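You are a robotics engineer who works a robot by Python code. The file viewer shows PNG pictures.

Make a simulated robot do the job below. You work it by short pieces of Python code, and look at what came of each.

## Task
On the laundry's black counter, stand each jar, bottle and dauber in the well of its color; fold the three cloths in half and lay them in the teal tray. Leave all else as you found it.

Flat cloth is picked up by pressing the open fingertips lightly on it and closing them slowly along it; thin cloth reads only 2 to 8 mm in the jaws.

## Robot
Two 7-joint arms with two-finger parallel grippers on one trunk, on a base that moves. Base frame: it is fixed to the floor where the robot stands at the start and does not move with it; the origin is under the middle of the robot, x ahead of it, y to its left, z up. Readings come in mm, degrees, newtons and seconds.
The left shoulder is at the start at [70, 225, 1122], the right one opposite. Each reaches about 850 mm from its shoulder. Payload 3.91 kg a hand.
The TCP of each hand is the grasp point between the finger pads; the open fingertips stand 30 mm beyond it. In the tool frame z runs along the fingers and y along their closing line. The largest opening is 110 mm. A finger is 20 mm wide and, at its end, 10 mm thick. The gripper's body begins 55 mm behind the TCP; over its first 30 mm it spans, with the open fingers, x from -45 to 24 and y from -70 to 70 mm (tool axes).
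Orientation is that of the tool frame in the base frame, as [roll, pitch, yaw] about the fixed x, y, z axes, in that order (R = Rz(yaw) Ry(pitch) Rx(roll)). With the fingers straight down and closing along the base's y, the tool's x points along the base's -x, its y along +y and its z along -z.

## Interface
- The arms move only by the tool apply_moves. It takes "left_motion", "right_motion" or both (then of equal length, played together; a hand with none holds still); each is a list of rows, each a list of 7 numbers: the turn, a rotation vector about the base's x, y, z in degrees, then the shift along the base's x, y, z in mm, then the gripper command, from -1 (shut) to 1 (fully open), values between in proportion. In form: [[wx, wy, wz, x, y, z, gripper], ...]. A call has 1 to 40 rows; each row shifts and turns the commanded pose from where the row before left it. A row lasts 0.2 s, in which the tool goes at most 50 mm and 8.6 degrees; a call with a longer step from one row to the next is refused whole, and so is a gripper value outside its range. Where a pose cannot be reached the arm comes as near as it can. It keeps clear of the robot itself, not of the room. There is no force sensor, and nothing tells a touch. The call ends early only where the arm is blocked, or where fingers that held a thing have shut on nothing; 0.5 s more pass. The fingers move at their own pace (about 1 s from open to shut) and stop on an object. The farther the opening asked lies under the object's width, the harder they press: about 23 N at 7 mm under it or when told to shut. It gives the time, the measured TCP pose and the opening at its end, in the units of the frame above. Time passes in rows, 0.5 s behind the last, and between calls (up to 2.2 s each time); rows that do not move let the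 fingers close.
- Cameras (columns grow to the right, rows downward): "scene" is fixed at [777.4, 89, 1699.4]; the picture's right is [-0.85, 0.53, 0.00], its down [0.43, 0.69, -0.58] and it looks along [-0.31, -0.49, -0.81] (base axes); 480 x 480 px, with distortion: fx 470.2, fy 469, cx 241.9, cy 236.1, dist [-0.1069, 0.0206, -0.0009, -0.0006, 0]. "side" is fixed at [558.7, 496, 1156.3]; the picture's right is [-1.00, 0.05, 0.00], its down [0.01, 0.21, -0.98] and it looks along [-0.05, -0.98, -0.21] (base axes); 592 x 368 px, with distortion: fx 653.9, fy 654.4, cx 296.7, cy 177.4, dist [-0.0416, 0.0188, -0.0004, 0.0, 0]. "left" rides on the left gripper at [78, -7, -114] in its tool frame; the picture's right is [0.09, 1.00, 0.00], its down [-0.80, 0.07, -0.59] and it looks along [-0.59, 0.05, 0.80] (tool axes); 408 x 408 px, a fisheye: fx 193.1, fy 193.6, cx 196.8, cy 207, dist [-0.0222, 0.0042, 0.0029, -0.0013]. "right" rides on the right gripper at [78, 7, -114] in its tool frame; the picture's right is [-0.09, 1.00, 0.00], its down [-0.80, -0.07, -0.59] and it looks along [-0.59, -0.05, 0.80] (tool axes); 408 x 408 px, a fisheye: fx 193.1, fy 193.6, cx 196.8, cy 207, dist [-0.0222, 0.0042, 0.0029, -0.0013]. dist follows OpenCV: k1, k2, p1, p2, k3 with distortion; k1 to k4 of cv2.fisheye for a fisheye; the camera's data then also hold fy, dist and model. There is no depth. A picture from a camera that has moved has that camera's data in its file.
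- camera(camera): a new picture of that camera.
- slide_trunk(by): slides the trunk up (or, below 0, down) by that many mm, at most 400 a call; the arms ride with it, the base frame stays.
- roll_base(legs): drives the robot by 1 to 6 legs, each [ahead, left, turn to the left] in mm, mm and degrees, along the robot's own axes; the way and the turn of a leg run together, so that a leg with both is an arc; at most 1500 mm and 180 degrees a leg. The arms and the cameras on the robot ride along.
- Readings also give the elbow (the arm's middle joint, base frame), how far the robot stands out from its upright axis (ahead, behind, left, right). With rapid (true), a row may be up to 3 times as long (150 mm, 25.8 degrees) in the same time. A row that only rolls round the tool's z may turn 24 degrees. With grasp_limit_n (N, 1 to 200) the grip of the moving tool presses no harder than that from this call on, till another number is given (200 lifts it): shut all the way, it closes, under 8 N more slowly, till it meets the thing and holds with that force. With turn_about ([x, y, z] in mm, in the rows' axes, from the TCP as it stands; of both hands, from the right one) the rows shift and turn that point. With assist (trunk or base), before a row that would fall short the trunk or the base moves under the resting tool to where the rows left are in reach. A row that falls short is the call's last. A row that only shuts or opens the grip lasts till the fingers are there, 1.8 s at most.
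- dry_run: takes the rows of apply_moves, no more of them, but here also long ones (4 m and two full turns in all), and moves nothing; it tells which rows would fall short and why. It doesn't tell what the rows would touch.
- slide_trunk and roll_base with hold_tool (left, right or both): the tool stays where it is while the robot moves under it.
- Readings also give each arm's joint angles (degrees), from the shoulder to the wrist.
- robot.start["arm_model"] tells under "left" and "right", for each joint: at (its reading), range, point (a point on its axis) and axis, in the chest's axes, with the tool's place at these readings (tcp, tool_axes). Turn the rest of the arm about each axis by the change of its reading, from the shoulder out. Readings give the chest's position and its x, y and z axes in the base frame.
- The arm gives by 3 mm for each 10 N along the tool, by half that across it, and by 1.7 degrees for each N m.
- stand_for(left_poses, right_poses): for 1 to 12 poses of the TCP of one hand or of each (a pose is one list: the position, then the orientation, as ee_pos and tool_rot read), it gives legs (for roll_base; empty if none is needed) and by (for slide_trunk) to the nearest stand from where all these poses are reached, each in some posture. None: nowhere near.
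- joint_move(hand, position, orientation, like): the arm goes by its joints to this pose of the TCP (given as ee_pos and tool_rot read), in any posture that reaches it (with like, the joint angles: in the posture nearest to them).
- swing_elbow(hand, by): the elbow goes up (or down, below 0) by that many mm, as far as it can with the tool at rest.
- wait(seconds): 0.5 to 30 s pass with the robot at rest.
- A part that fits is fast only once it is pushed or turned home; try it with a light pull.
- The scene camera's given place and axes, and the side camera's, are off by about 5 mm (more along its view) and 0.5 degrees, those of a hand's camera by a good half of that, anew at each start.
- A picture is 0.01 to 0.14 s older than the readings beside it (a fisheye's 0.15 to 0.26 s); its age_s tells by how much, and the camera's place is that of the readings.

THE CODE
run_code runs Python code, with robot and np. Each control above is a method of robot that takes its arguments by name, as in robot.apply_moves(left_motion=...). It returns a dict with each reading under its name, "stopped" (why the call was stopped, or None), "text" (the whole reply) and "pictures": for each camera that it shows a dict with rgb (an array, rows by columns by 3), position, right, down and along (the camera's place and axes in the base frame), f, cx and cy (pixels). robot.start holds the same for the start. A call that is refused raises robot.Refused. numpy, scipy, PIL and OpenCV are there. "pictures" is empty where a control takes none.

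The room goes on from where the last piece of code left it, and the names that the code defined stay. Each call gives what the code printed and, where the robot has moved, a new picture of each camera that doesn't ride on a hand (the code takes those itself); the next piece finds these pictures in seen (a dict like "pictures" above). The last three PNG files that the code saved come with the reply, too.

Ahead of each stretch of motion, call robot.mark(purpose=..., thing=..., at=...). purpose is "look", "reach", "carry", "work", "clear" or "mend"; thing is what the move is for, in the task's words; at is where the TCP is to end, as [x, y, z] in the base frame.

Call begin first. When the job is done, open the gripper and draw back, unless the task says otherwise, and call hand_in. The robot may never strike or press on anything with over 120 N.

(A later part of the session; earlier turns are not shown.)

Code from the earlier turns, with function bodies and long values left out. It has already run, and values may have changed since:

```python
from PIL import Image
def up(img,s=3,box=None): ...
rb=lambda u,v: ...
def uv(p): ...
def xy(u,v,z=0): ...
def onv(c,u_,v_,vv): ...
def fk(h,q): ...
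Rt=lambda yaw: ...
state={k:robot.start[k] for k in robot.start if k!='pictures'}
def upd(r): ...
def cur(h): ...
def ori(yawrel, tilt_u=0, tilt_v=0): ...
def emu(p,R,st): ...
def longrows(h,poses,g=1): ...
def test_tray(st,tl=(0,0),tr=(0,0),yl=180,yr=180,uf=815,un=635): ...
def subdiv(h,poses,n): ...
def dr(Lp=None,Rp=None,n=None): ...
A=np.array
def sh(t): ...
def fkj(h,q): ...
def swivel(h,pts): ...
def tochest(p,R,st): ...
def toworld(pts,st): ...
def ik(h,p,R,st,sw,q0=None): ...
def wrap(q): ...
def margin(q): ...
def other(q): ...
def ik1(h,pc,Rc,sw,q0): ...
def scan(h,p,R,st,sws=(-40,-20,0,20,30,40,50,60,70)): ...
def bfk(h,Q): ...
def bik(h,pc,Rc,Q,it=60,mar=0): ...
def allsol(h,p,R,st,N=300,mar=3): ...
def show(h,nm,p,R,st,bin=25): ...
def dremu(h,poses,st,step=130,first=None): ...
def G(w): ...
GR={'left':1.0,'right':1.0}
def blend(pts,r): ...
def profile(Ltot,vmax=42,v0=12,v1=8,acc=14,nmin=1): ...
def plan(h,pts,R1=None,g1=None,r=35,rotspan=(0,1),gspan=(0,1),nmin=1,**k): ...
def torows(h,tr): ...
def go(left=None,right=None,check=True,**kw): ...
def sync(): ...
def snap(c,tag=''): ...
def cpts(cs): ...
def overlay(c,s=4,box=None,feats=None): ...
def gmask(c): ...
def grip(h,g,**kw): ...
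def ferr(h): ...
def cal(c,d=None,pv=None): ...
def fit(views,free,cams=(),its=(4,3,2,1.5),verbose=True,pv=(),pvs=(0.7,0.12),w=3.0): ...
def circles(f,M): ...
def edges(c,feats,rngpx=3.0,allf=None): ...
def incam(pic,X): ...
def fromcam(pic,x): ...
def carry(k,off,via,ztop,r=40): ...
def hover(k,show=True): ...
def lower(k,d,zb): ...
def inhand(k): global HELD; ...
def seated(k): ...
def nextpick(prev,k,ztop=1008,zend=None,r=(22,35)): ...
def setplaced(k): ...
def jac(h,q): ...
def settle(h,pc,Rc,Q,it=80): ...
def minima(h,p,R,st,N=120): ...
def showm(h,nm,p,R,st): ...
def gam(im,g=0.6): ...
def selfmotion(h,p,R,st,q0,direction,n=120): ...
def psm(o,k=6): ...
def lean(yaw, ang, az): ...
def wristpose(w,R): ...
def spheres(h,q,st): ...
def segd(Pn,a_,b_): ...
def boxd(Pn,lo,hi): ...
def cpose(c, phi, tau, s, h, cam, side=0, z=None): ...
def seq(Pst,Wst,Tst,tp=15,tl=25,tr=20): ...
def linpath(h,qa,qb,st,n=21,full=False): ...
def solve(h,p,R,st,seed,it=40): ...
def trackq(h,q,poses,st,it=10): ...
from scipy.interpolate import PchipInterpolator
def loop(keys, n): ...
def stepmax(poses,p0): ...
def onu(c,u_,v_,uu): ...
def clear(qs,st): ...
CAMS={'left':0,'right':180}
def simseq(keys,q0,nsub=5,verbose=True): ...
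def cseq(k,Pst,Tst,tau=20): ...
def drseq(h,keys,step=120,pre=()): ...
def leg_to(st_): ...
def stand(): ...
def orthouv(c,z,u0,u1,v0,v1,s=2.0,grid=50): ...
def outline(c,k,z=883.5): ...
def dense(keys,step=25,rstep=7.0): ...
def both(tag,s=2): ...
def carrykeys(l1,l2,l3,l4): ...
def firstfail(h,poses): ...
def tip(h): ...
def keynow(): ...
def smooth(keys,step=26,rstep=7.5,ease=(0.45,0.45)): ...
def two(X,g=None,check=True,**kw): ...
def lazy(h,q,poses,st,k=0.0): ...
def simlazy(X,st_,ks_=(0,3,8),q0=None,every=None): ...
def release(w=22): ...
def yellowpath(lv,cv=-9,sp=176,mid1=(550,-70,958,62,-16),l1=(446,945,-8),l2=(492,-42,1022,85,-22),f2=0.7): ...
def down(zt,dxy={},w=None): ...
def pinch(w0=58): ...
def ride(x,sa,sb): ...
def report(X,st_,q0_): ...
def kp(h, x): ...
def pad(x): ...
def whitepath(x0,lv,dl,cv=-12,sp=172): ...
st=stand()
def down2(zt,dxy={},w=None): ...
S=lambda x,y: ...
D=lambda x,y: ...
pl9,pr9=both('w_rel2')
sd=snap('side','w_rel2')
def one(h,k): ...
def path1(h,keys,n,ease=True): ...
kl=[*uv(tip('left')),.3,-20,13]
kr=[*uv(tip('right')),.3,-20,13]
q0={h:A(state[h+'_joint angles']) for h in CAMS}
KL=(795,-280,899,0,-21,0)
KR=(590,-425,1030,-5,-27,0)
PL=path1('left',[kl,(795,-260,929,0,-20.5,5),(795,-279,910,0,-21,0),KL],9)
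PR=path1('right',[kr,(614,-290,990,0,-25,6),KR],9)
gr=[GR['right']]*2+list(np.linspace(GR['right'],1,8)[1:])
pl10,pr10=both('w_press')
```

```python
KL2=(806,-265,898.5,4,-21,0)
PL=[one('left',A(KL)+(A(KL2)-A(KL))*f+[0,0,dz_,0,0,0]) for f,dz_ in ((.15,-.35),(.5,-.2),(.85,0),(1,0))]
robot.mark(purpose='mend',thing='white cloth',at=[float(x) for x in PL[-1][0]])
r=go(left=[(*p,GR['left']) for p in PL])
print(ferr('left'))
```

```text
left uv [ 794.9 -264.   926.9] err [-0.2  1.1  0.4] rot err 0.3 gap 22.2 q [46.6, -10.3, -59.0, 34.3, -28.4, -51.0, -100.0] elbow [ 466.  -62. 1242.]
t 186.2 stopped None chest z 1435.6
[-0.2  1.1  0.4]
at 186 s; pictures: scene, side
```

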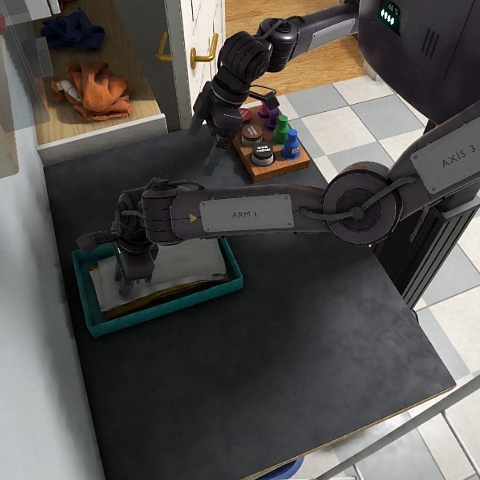

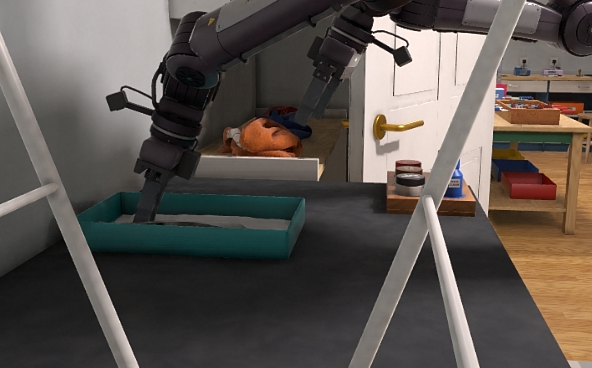

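```python
pl11,pr11=both('w_drag'); sc=snap('scene','w_drag')
Image.fromarray(np.hstack([orthouv(pl11,900,570,890,-380,-170,2.5),orthouv(sc,900,570,890,-380,-170,2.5),orthouv(pr11,900,570,890,-380,-170,2.5)])).save('b.png')
```

```text
at 186 s; pictures: a.png, b.png
```

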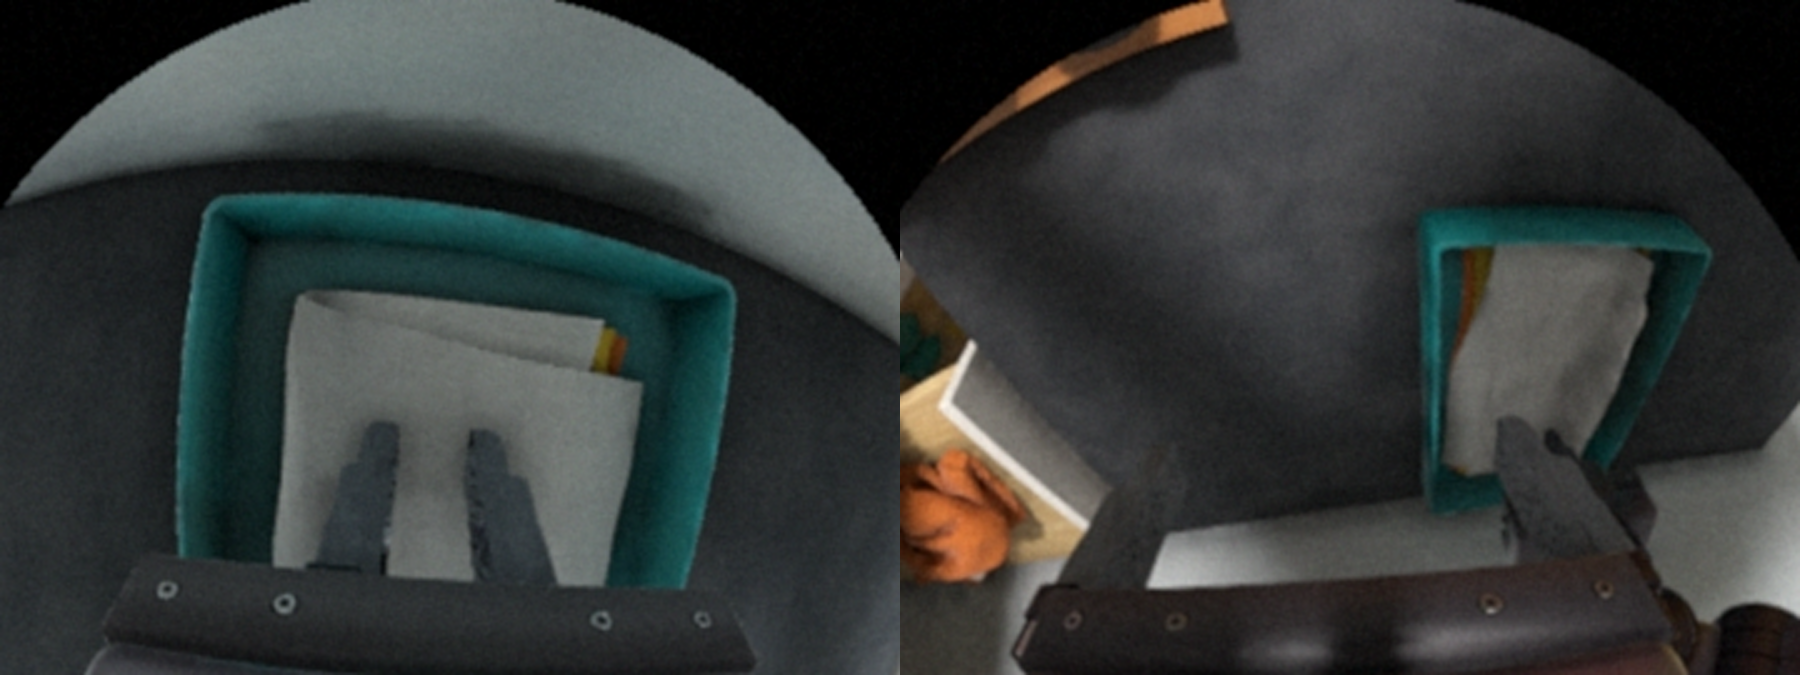

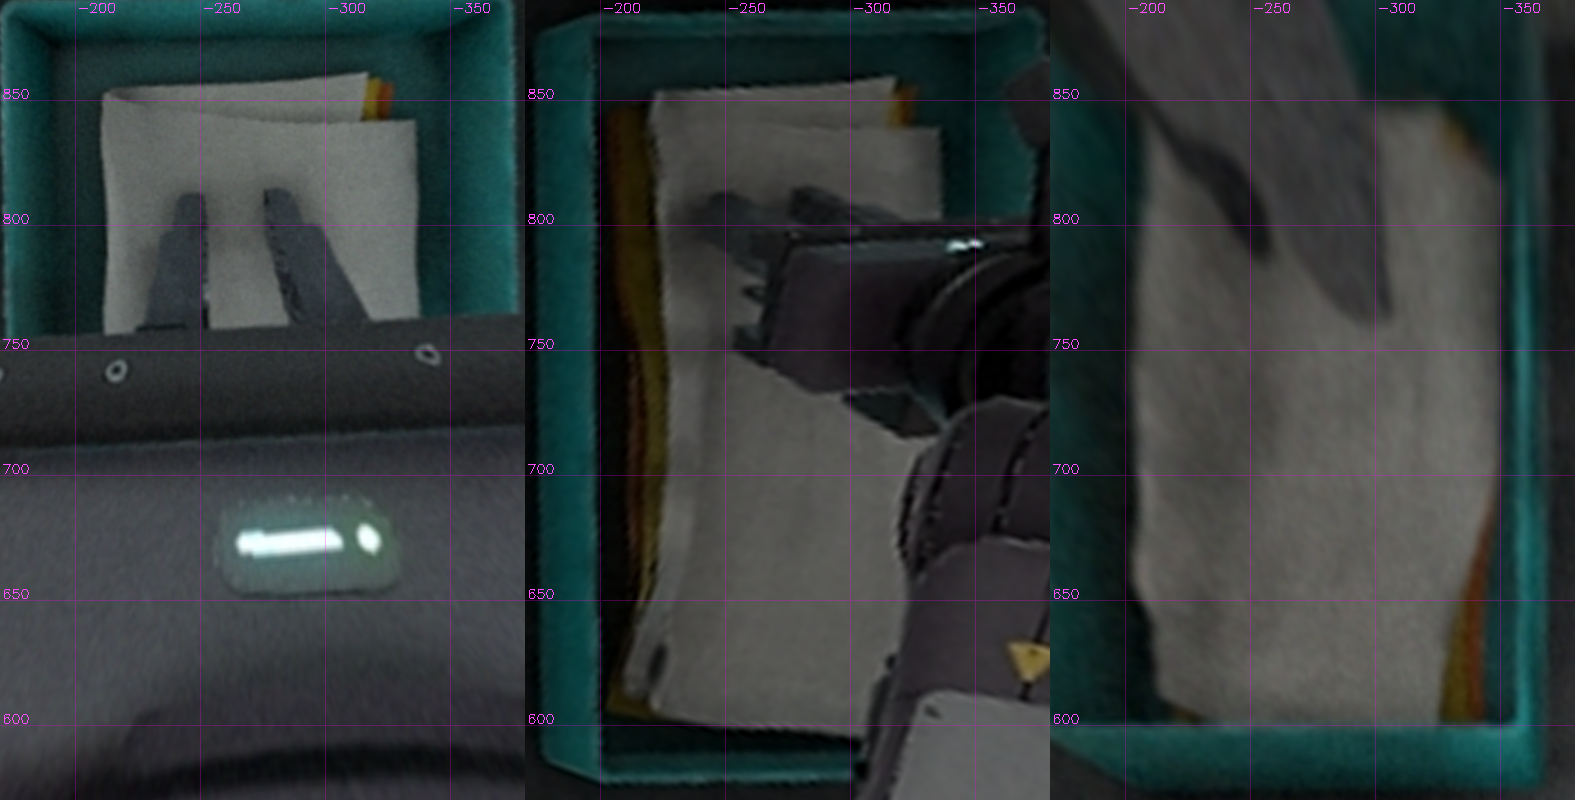

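```python
KL3=(806,-265,896.0,4,-21,0)
r=go(left=[(*one('left',KL3),GR['left'])])
print(ferr('left'))
```

```text
left uv [ 794.5 -264.5  924.6] err [-0.7  0.7  0.6] rot err 0.3 gap 22.2 q [46.5, -10.6, -59.2, 33.7, -28.0, -50.6, -100.2] elbow [ 466.  -64. 1243.]
t 186.9 stopped None chest z 1435.6
[-0.7  0.7  0.6]
at 187 s; pictures: scene, side
```

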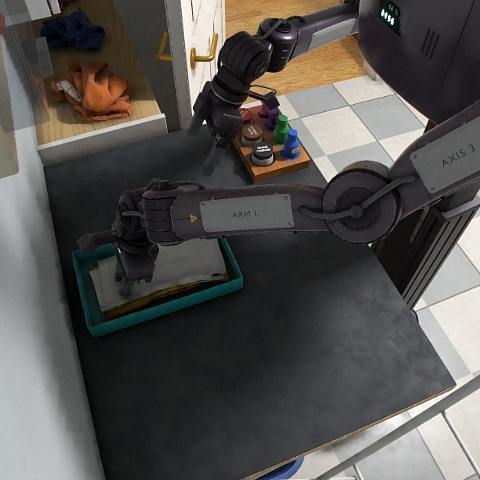

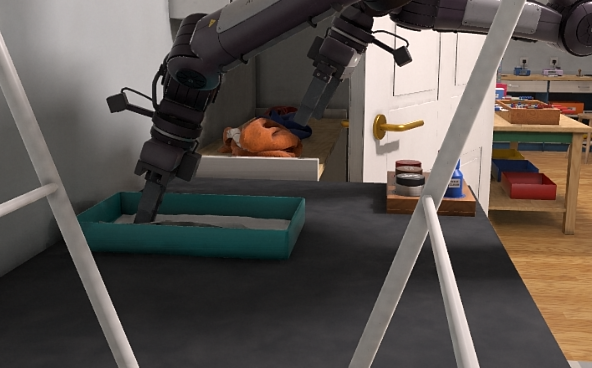

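```python
pl12=snap('left','w_press2')
KL4=(816,-251,895.0,8,-21,0)
PL=[one('left',A(KL3)+(A(KL4)-A(KL3))*f+[0,0,dz_,0,0,0]) for f,dz_ in ((.1,-.9),(.45,-.55),(.85,-.15),(1,0))]
robot.mark(purpose='mend',thing='white cloth',at=[float(x) for x in PL[-1][0]])
r=go(left=[(*p,GR['left']) for p in PL])
print(ferr('left'))
```

```text
left uv [ 804.8 -250.5  923.2] err [-0.4  0.5  0.2] rot err 0.3 gap 22.1 q [47.4, -10.8, -56.8, 30.7, -27.3, -49.3, -99.6] elbow [ 469.  -65. 1247.]
t 188.1 stopped None chest z 1435.6
[-0.4  0.5  0.2]
at 188 s; pictures: scene, side
```

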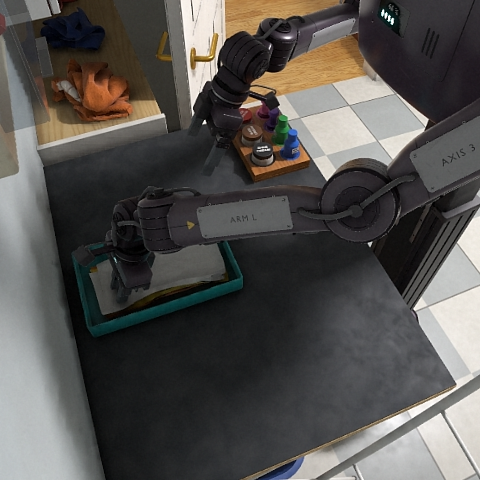

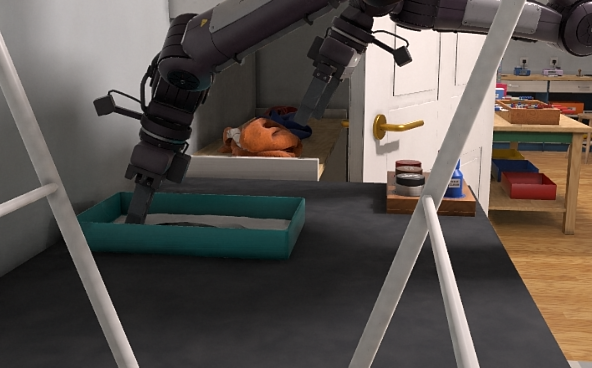

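```python
pl13,pr13=both('w_drag2'); sc=snap('scene','w_drag2')
Image.fromarray(np.hstack([orthouv(pl12,900,570,890,-380,-170,2.5),orthouv(pl13,900,570,890,-380,-170,2.5),orthouv(sc,900,570,890,-380,-170,2.5)])).save('b.png')
```

```text
at 188 s; pictures: a.png, b.png
```

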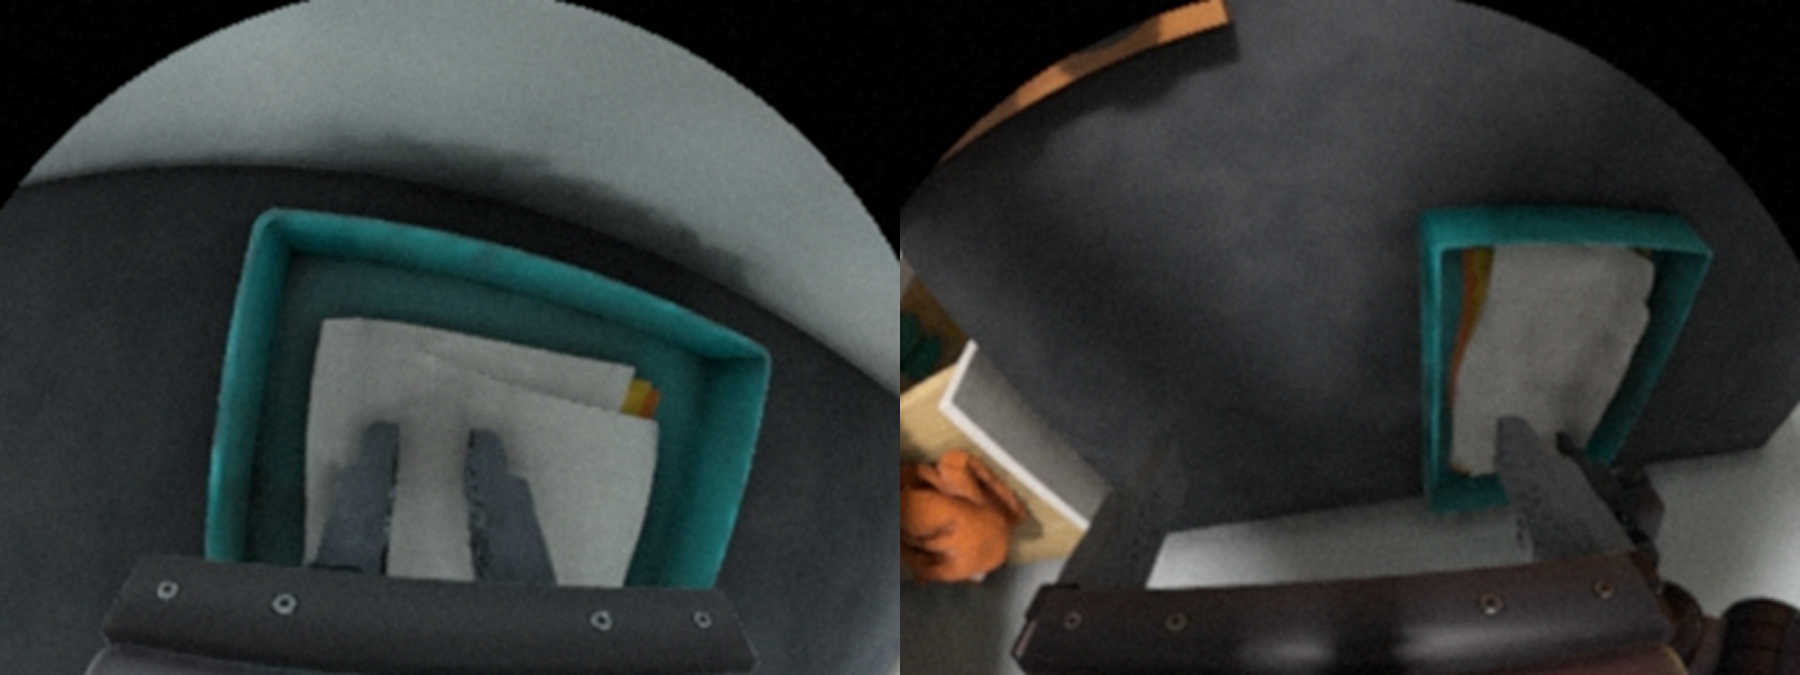

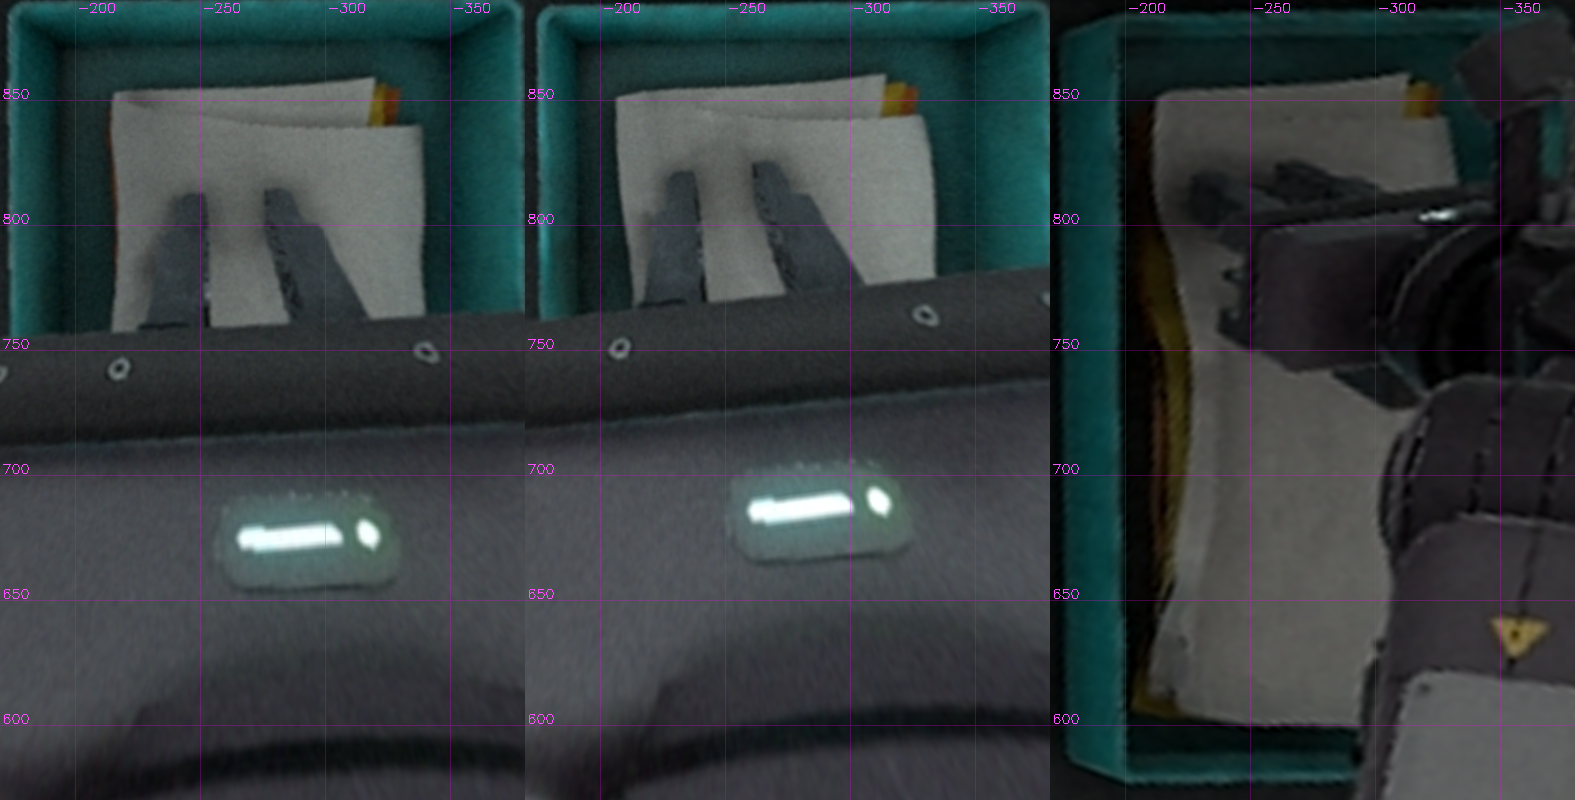

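```python
Image.fromarray(np.hstack([orthouv(pl10,897,810,880,-350,-290,9,10),orthouv(pl13,897,810,880,-350,-290,9,10)])).save('a.png')
Image.fromarray(up(sc['rgb'],8,(70,215,245,335))).save('b.png')
Image.fromarray(up(pr13['rgb'],9,(225,75,355,205))).save('c.png')
```

```text
at 188 s; pictures: a.png, b.png, c.png
```

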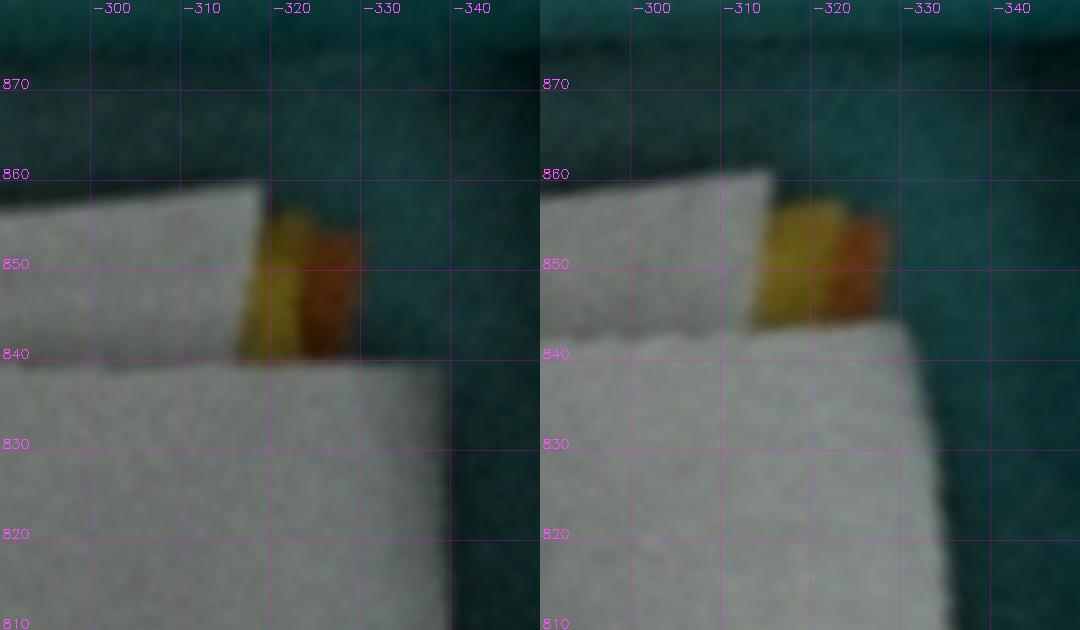

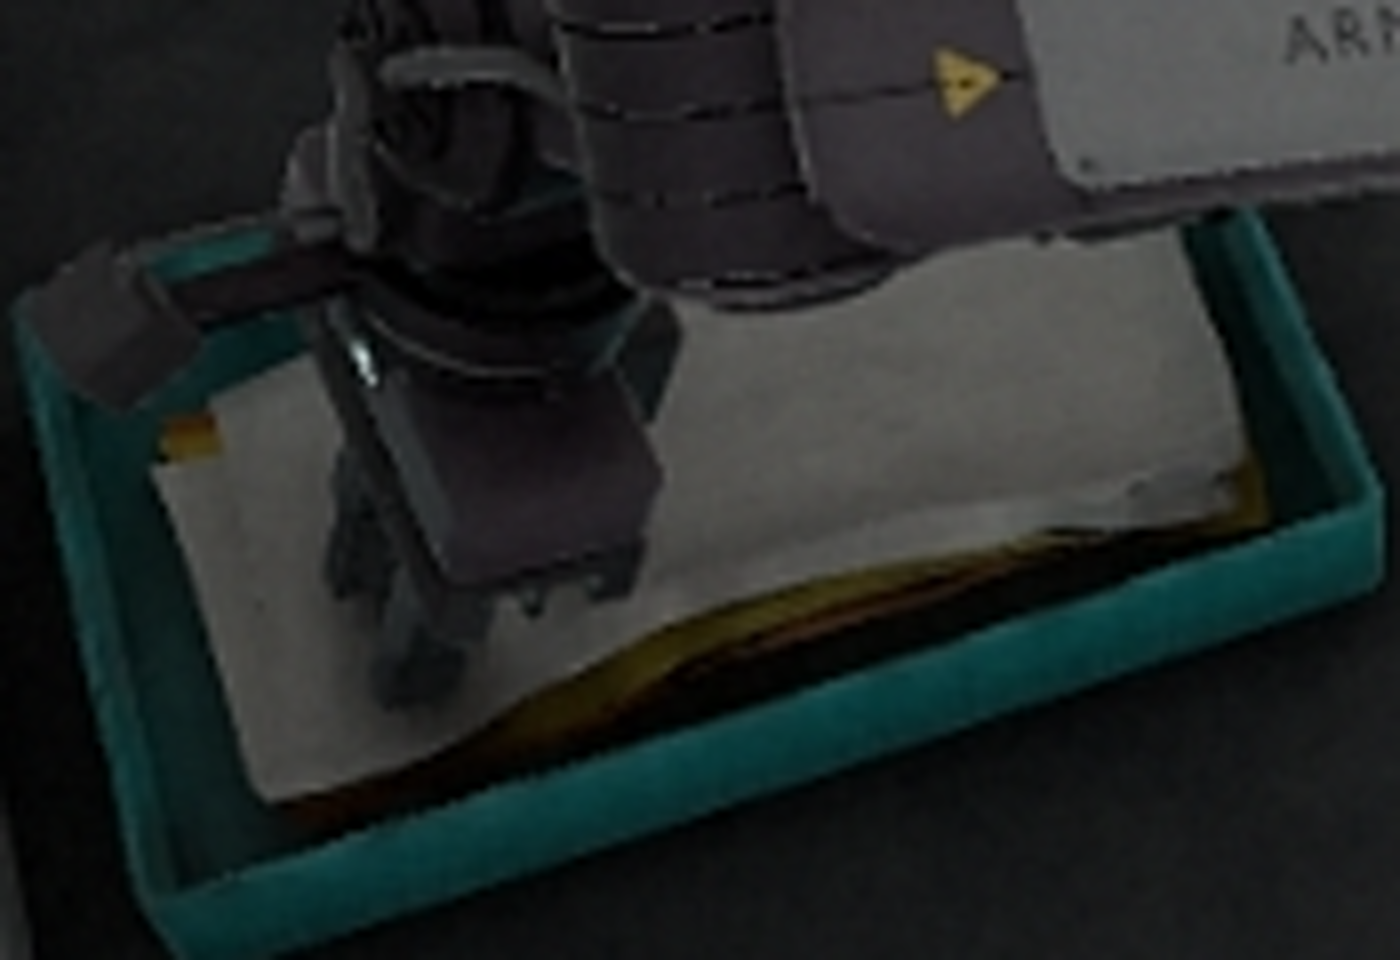

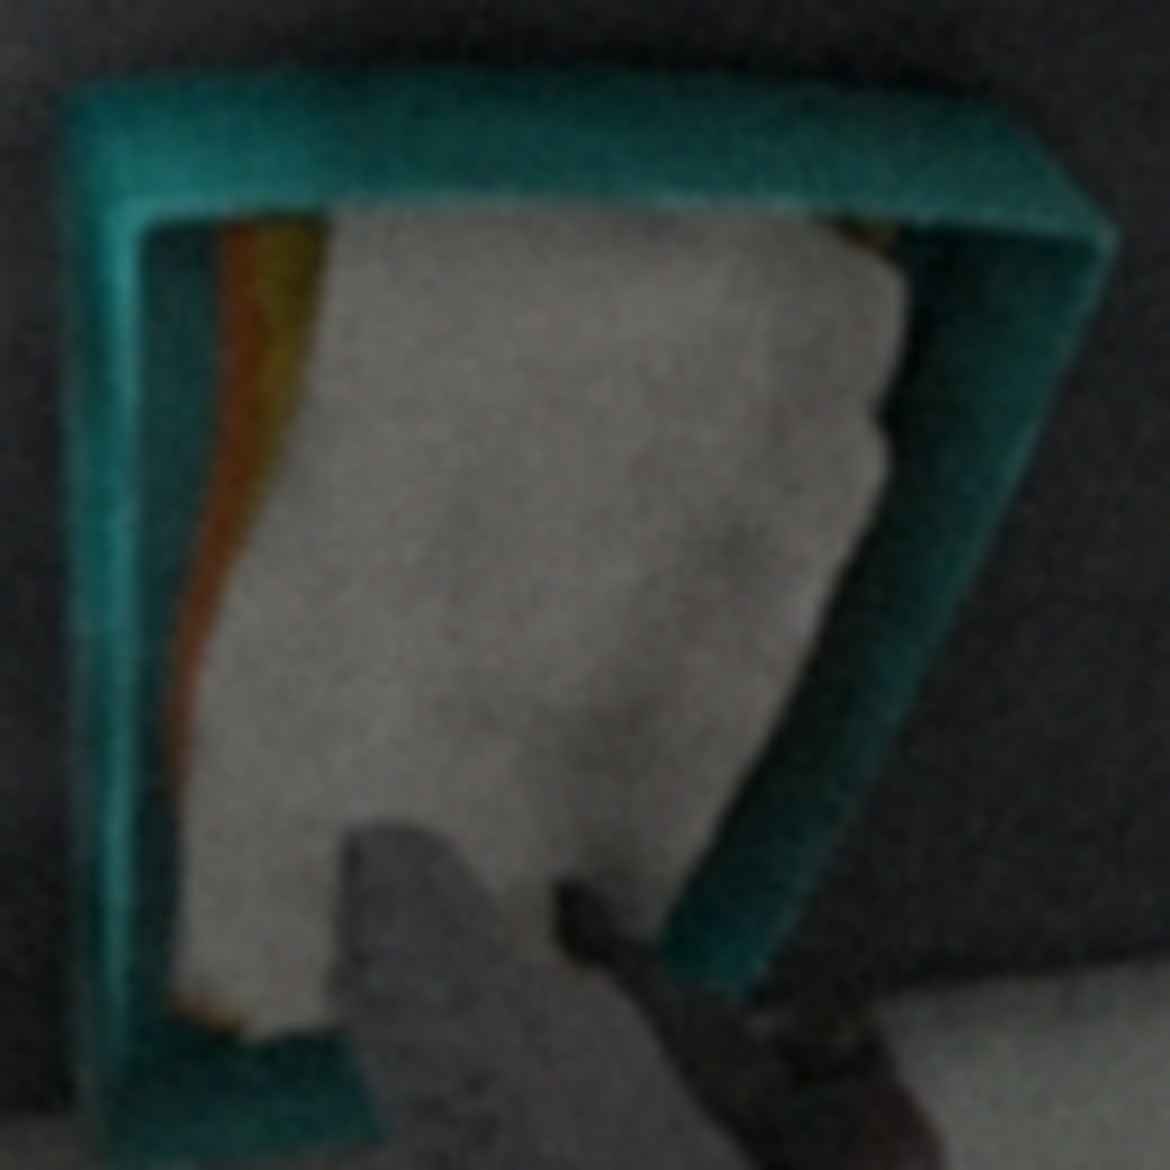

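```python
KL5=(816,-251,892.8,8,-21,0); KL6=(828,-240,892.5,11,-21,0)
print(firstfail('left',[one('left',KL5),one('left',KL6)]), lazy('left',A(state['left_joint angles']),[one('left',KL5),one('left',KL6)],st,0)[-1][0].round())
r=go(left=[(*one('left',KL5),GR['left'])])
print(ferr('left'))
```

```text
(None, 'ok') [  50.  -13.  -55.   22.  -25.  -46. -102.]
left uv [ 804.5 -250.5  921.5] err [-0.7  0.6  0.7] rot err 0.3 gap 22.2 q [47.4, -11.1, -57.0, 30.1, -27.0, -49.0, -99.7] elbow [ 469.  -66. 1247.]
t 188.7 stopped None chest z 1435.7
[-0.7  0.6  0.7]
at 189 s; pictures: scene, side
```

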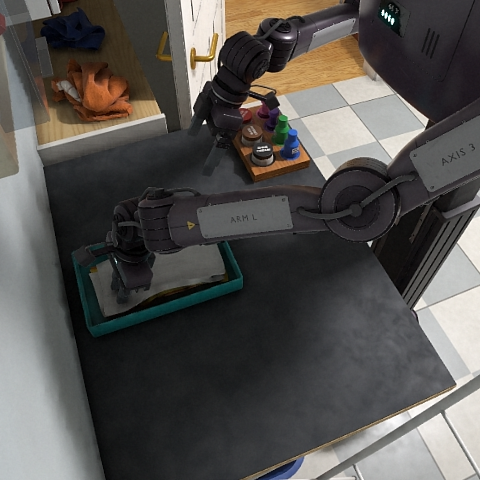

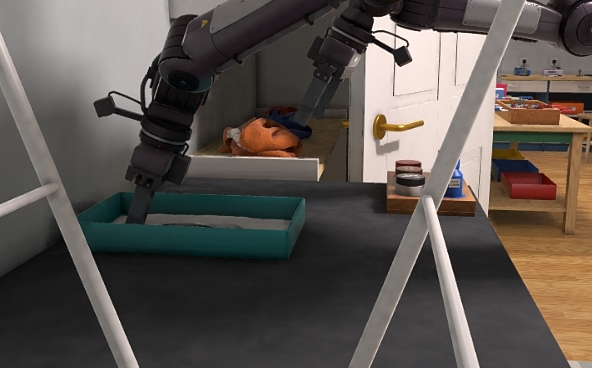

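```python
PL=[one('left',A(KL5)+(A(KL6)-A(KL5))*f) for f in (.15,.5,.85,1)]
robot.mark(purpose='mend',thing='white cloth',at=[float(x) for x in PL[-1][0]])
r=go(left=[(*p,GR['left']) for p in PL])
print(ferr('left'))
```

```text
left uv [ 816.7 -239.2  921.6] err [-0.3  0.9  1.1] rot err 0.3 gap 22.0 q [49.0, -12.1, -55.1, 25.7, -25.7, -47.0, -100.2] elbow [ 474.  -70. 1254.]
t 189.7 stopped None chest z 1435.6
[-0.3  0.9  1.1]
at 190 s; pictures: scene, side
```

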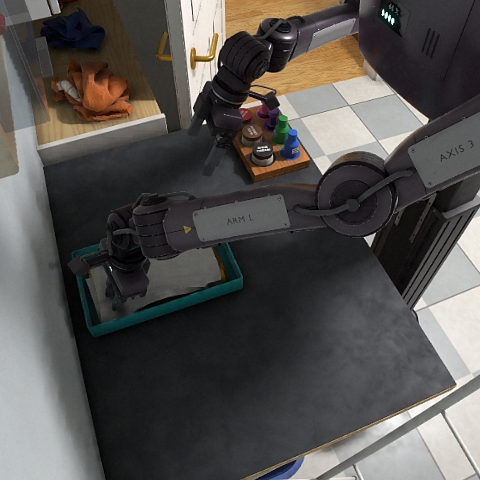

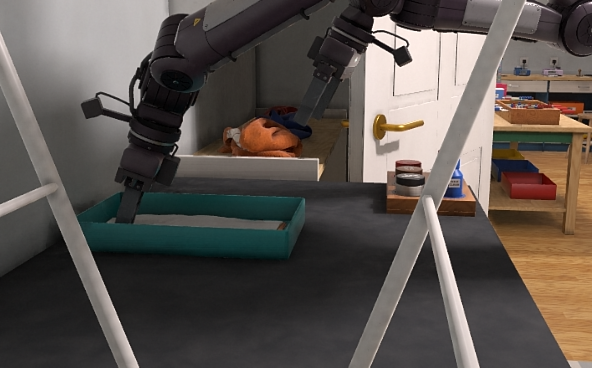

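```python
pl14,pr14=both('w_drag3'); sc=snap('scene','w_drag3')
Image.fromarray(np.hstack([orthouv(pl14,897,790,890,-360,-180,5,10)])).save('b.png')
Image.fromarray(up(sc['rgb'],8,(70,215,245,335))).save('c.png')
```

```text
at 190 s; pictures: a.png, b.png, c.png
```

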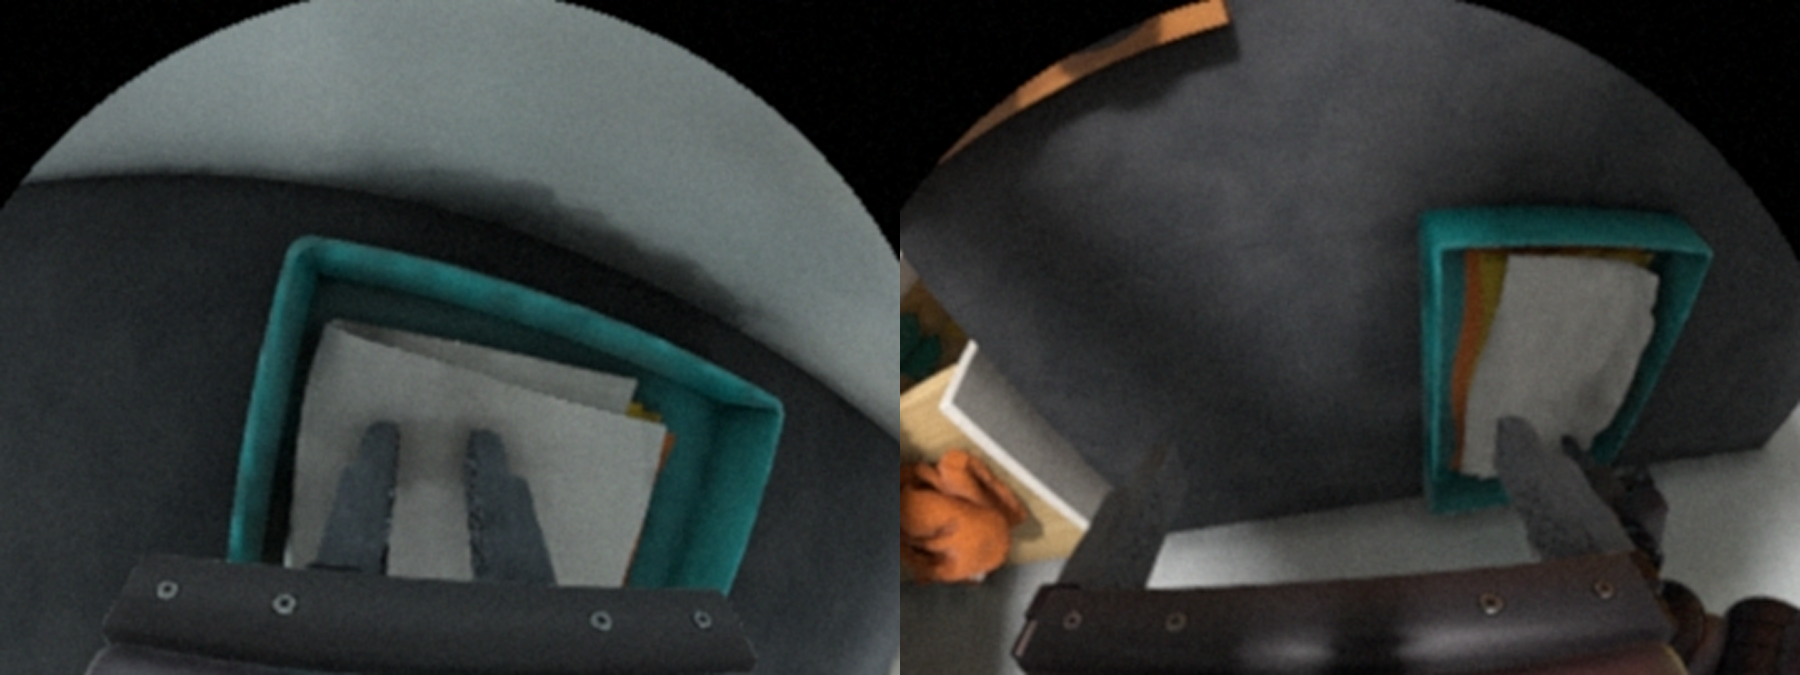

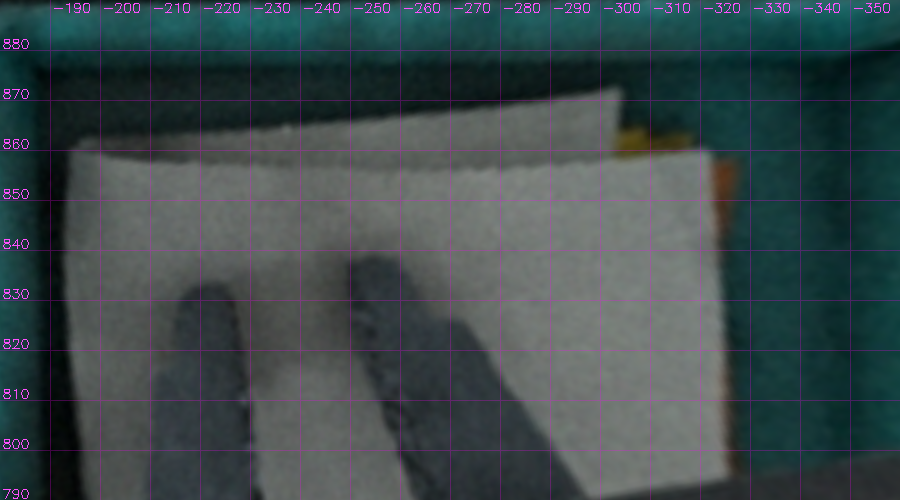

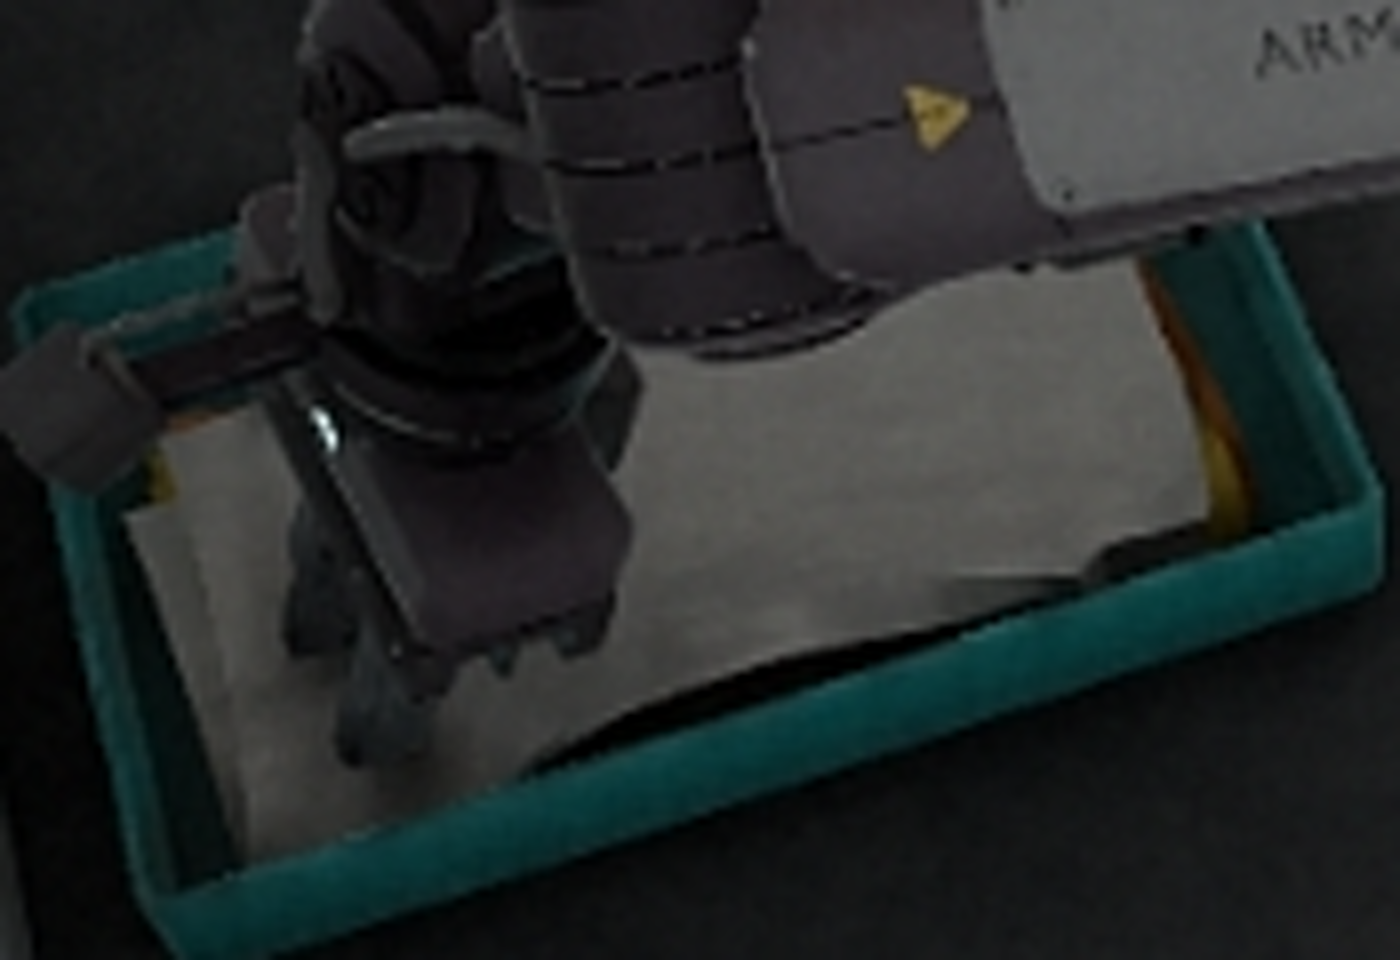

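```python
q0={h:A(state[h+'_joint angles']) for h in CAMS}
for KE in [(620,-120,1045,11,-24,0),(640,-110,1040,15,-24,0),(600,-140,1050,11,-24,0)]:
    PL=path1('left',[KL6,(820,-240,915,11,-21,0),(790,-228,965,11,-22,0),KE],13)
    ql=lazy('left',q0['left'],PL,st,3)
    C=[clear({'left':a_[0],'right':q0['right']},st) for a_ in ql]
    print(KE,{k:int(min(c_[k] for c_ in C)) for k in C[0]},ql[-1][0].round(),firstfail('left',PL))
print([uv(p+R.apply([0,0,30.])).round() for p,R in PL])
```

```text
(620, -120, 1045, 11, -24, 0) {'arms': 145, 'rack': 93, 'wall': 45, 'fuse': 125, 'door': 242, 'chest': 30, 'bott': 155} [ -2.   1. -12. 117. -71. -92. -92.] (None, 'ok')
(640, -110, 1040, 15, -24, 0) {'arms': 150, 'rack': 91, 'wall': 45, 'fuse': 125, 'door': 242, 'chest': 30, 'bott': 155} [  1.   2. -12. 113. -71. -90. -88.] (None, 'ok')
(600, -140, 1050, 11, -24, 0) {'arms': 132, 'rack': 96, 'wall': 45, 'fuse': 125, 'door': 242, 'chest': 30, 'bott': 155} [ -4.   2. -17. 120. -68. -95. -90.] (None, 'ok')
[array([ 825., -240.,  903.]), array([ 818., -240.,  919.]), array([ 808., -237.,  940.]), array([ 794., -230.,  961.]), array([ 776., -222.,  978.]), array([ 754., -212.,  995.]), array([ 730., -202., 1012.]), array([ 704., -190., 1026.]), array([ 678., -177., 1037.]), array([ 652., -165., 1044.]), array([ 630., -155., 1048.]), array([ 612., -146., 1050.]), array([ 600., -140., 1050.])]
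at 190 s; pictures: scene, side
```

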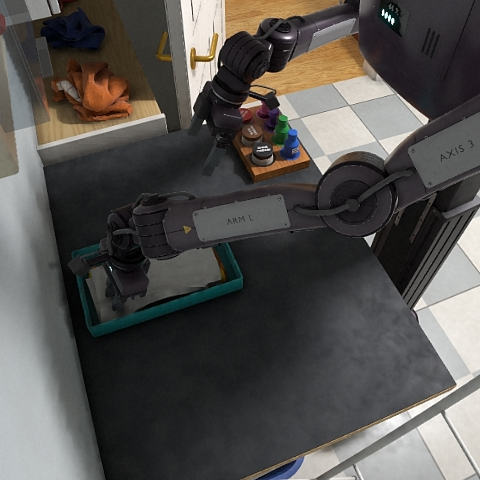

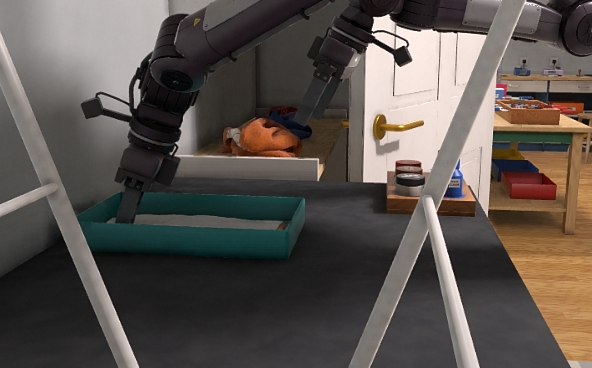

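```python
KE=(600,-110,1045,11,-24,0)
PL=path1('left',[KL6,(822,-240,915,11,-21,0),(792,-228,965,11,-22,0),KE],14)
gl=[GR['left']]*4+list(np.linspace(GR['left'],1,9)[1:])+[1,1]
robot.mark(purpose='clear',thing='white cloth',at=[float(x) for x in PL[-1][0]])
r=go(left=[(*p,g) for p,g in zip(PL,gl)])
```

```text
left uv [ 587.7 -110.3 1072.5] err [-0.1 -0.3  0.1] rot err 0.4 gap 109.9 q [-6.6, 2.1, -11.7, 121.4, -68.3, -92.2, -95.0] elbow [ 226.   -8. 1136.]
t 193.7 stopped None chest z 1436.4
at 194 s; pictures: scene, side
```

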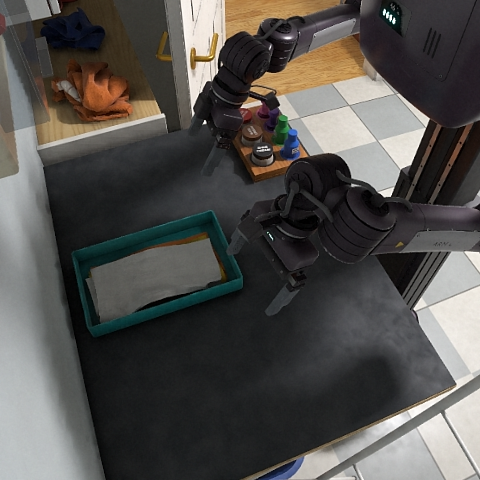

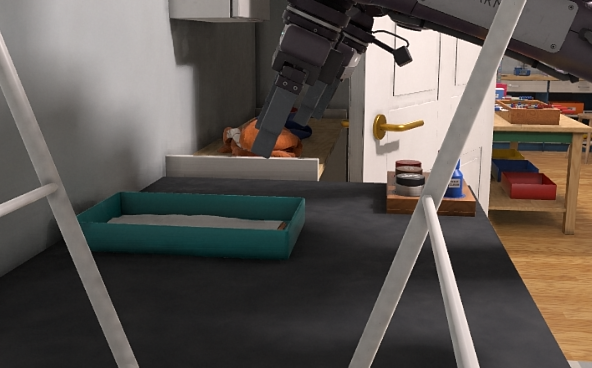

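```python
plf,prf=both('final'); sc=snap('scene','final'); sd=snap('side','final')
Image.fromarray(np.hstack([orthouv(plf,900,570,890,-380,-170,2.5),orthouv(sc,900,570,890,-380,-170,2.5),orthouv(prf,900,570,890,-380,-170,2.5)])).save('b.png')
Image.fromarray(np.vstack([np.hstack([up(sc['rgb'],6,(210,85,330,195)),up(sd['rgb'],6,(370,130,490,240))]),up(sd['rgb'],6,(70,175,310,265))])).save('c.png')
```

```text
at 194 s; pictures: a.png, b.png, c.png
```

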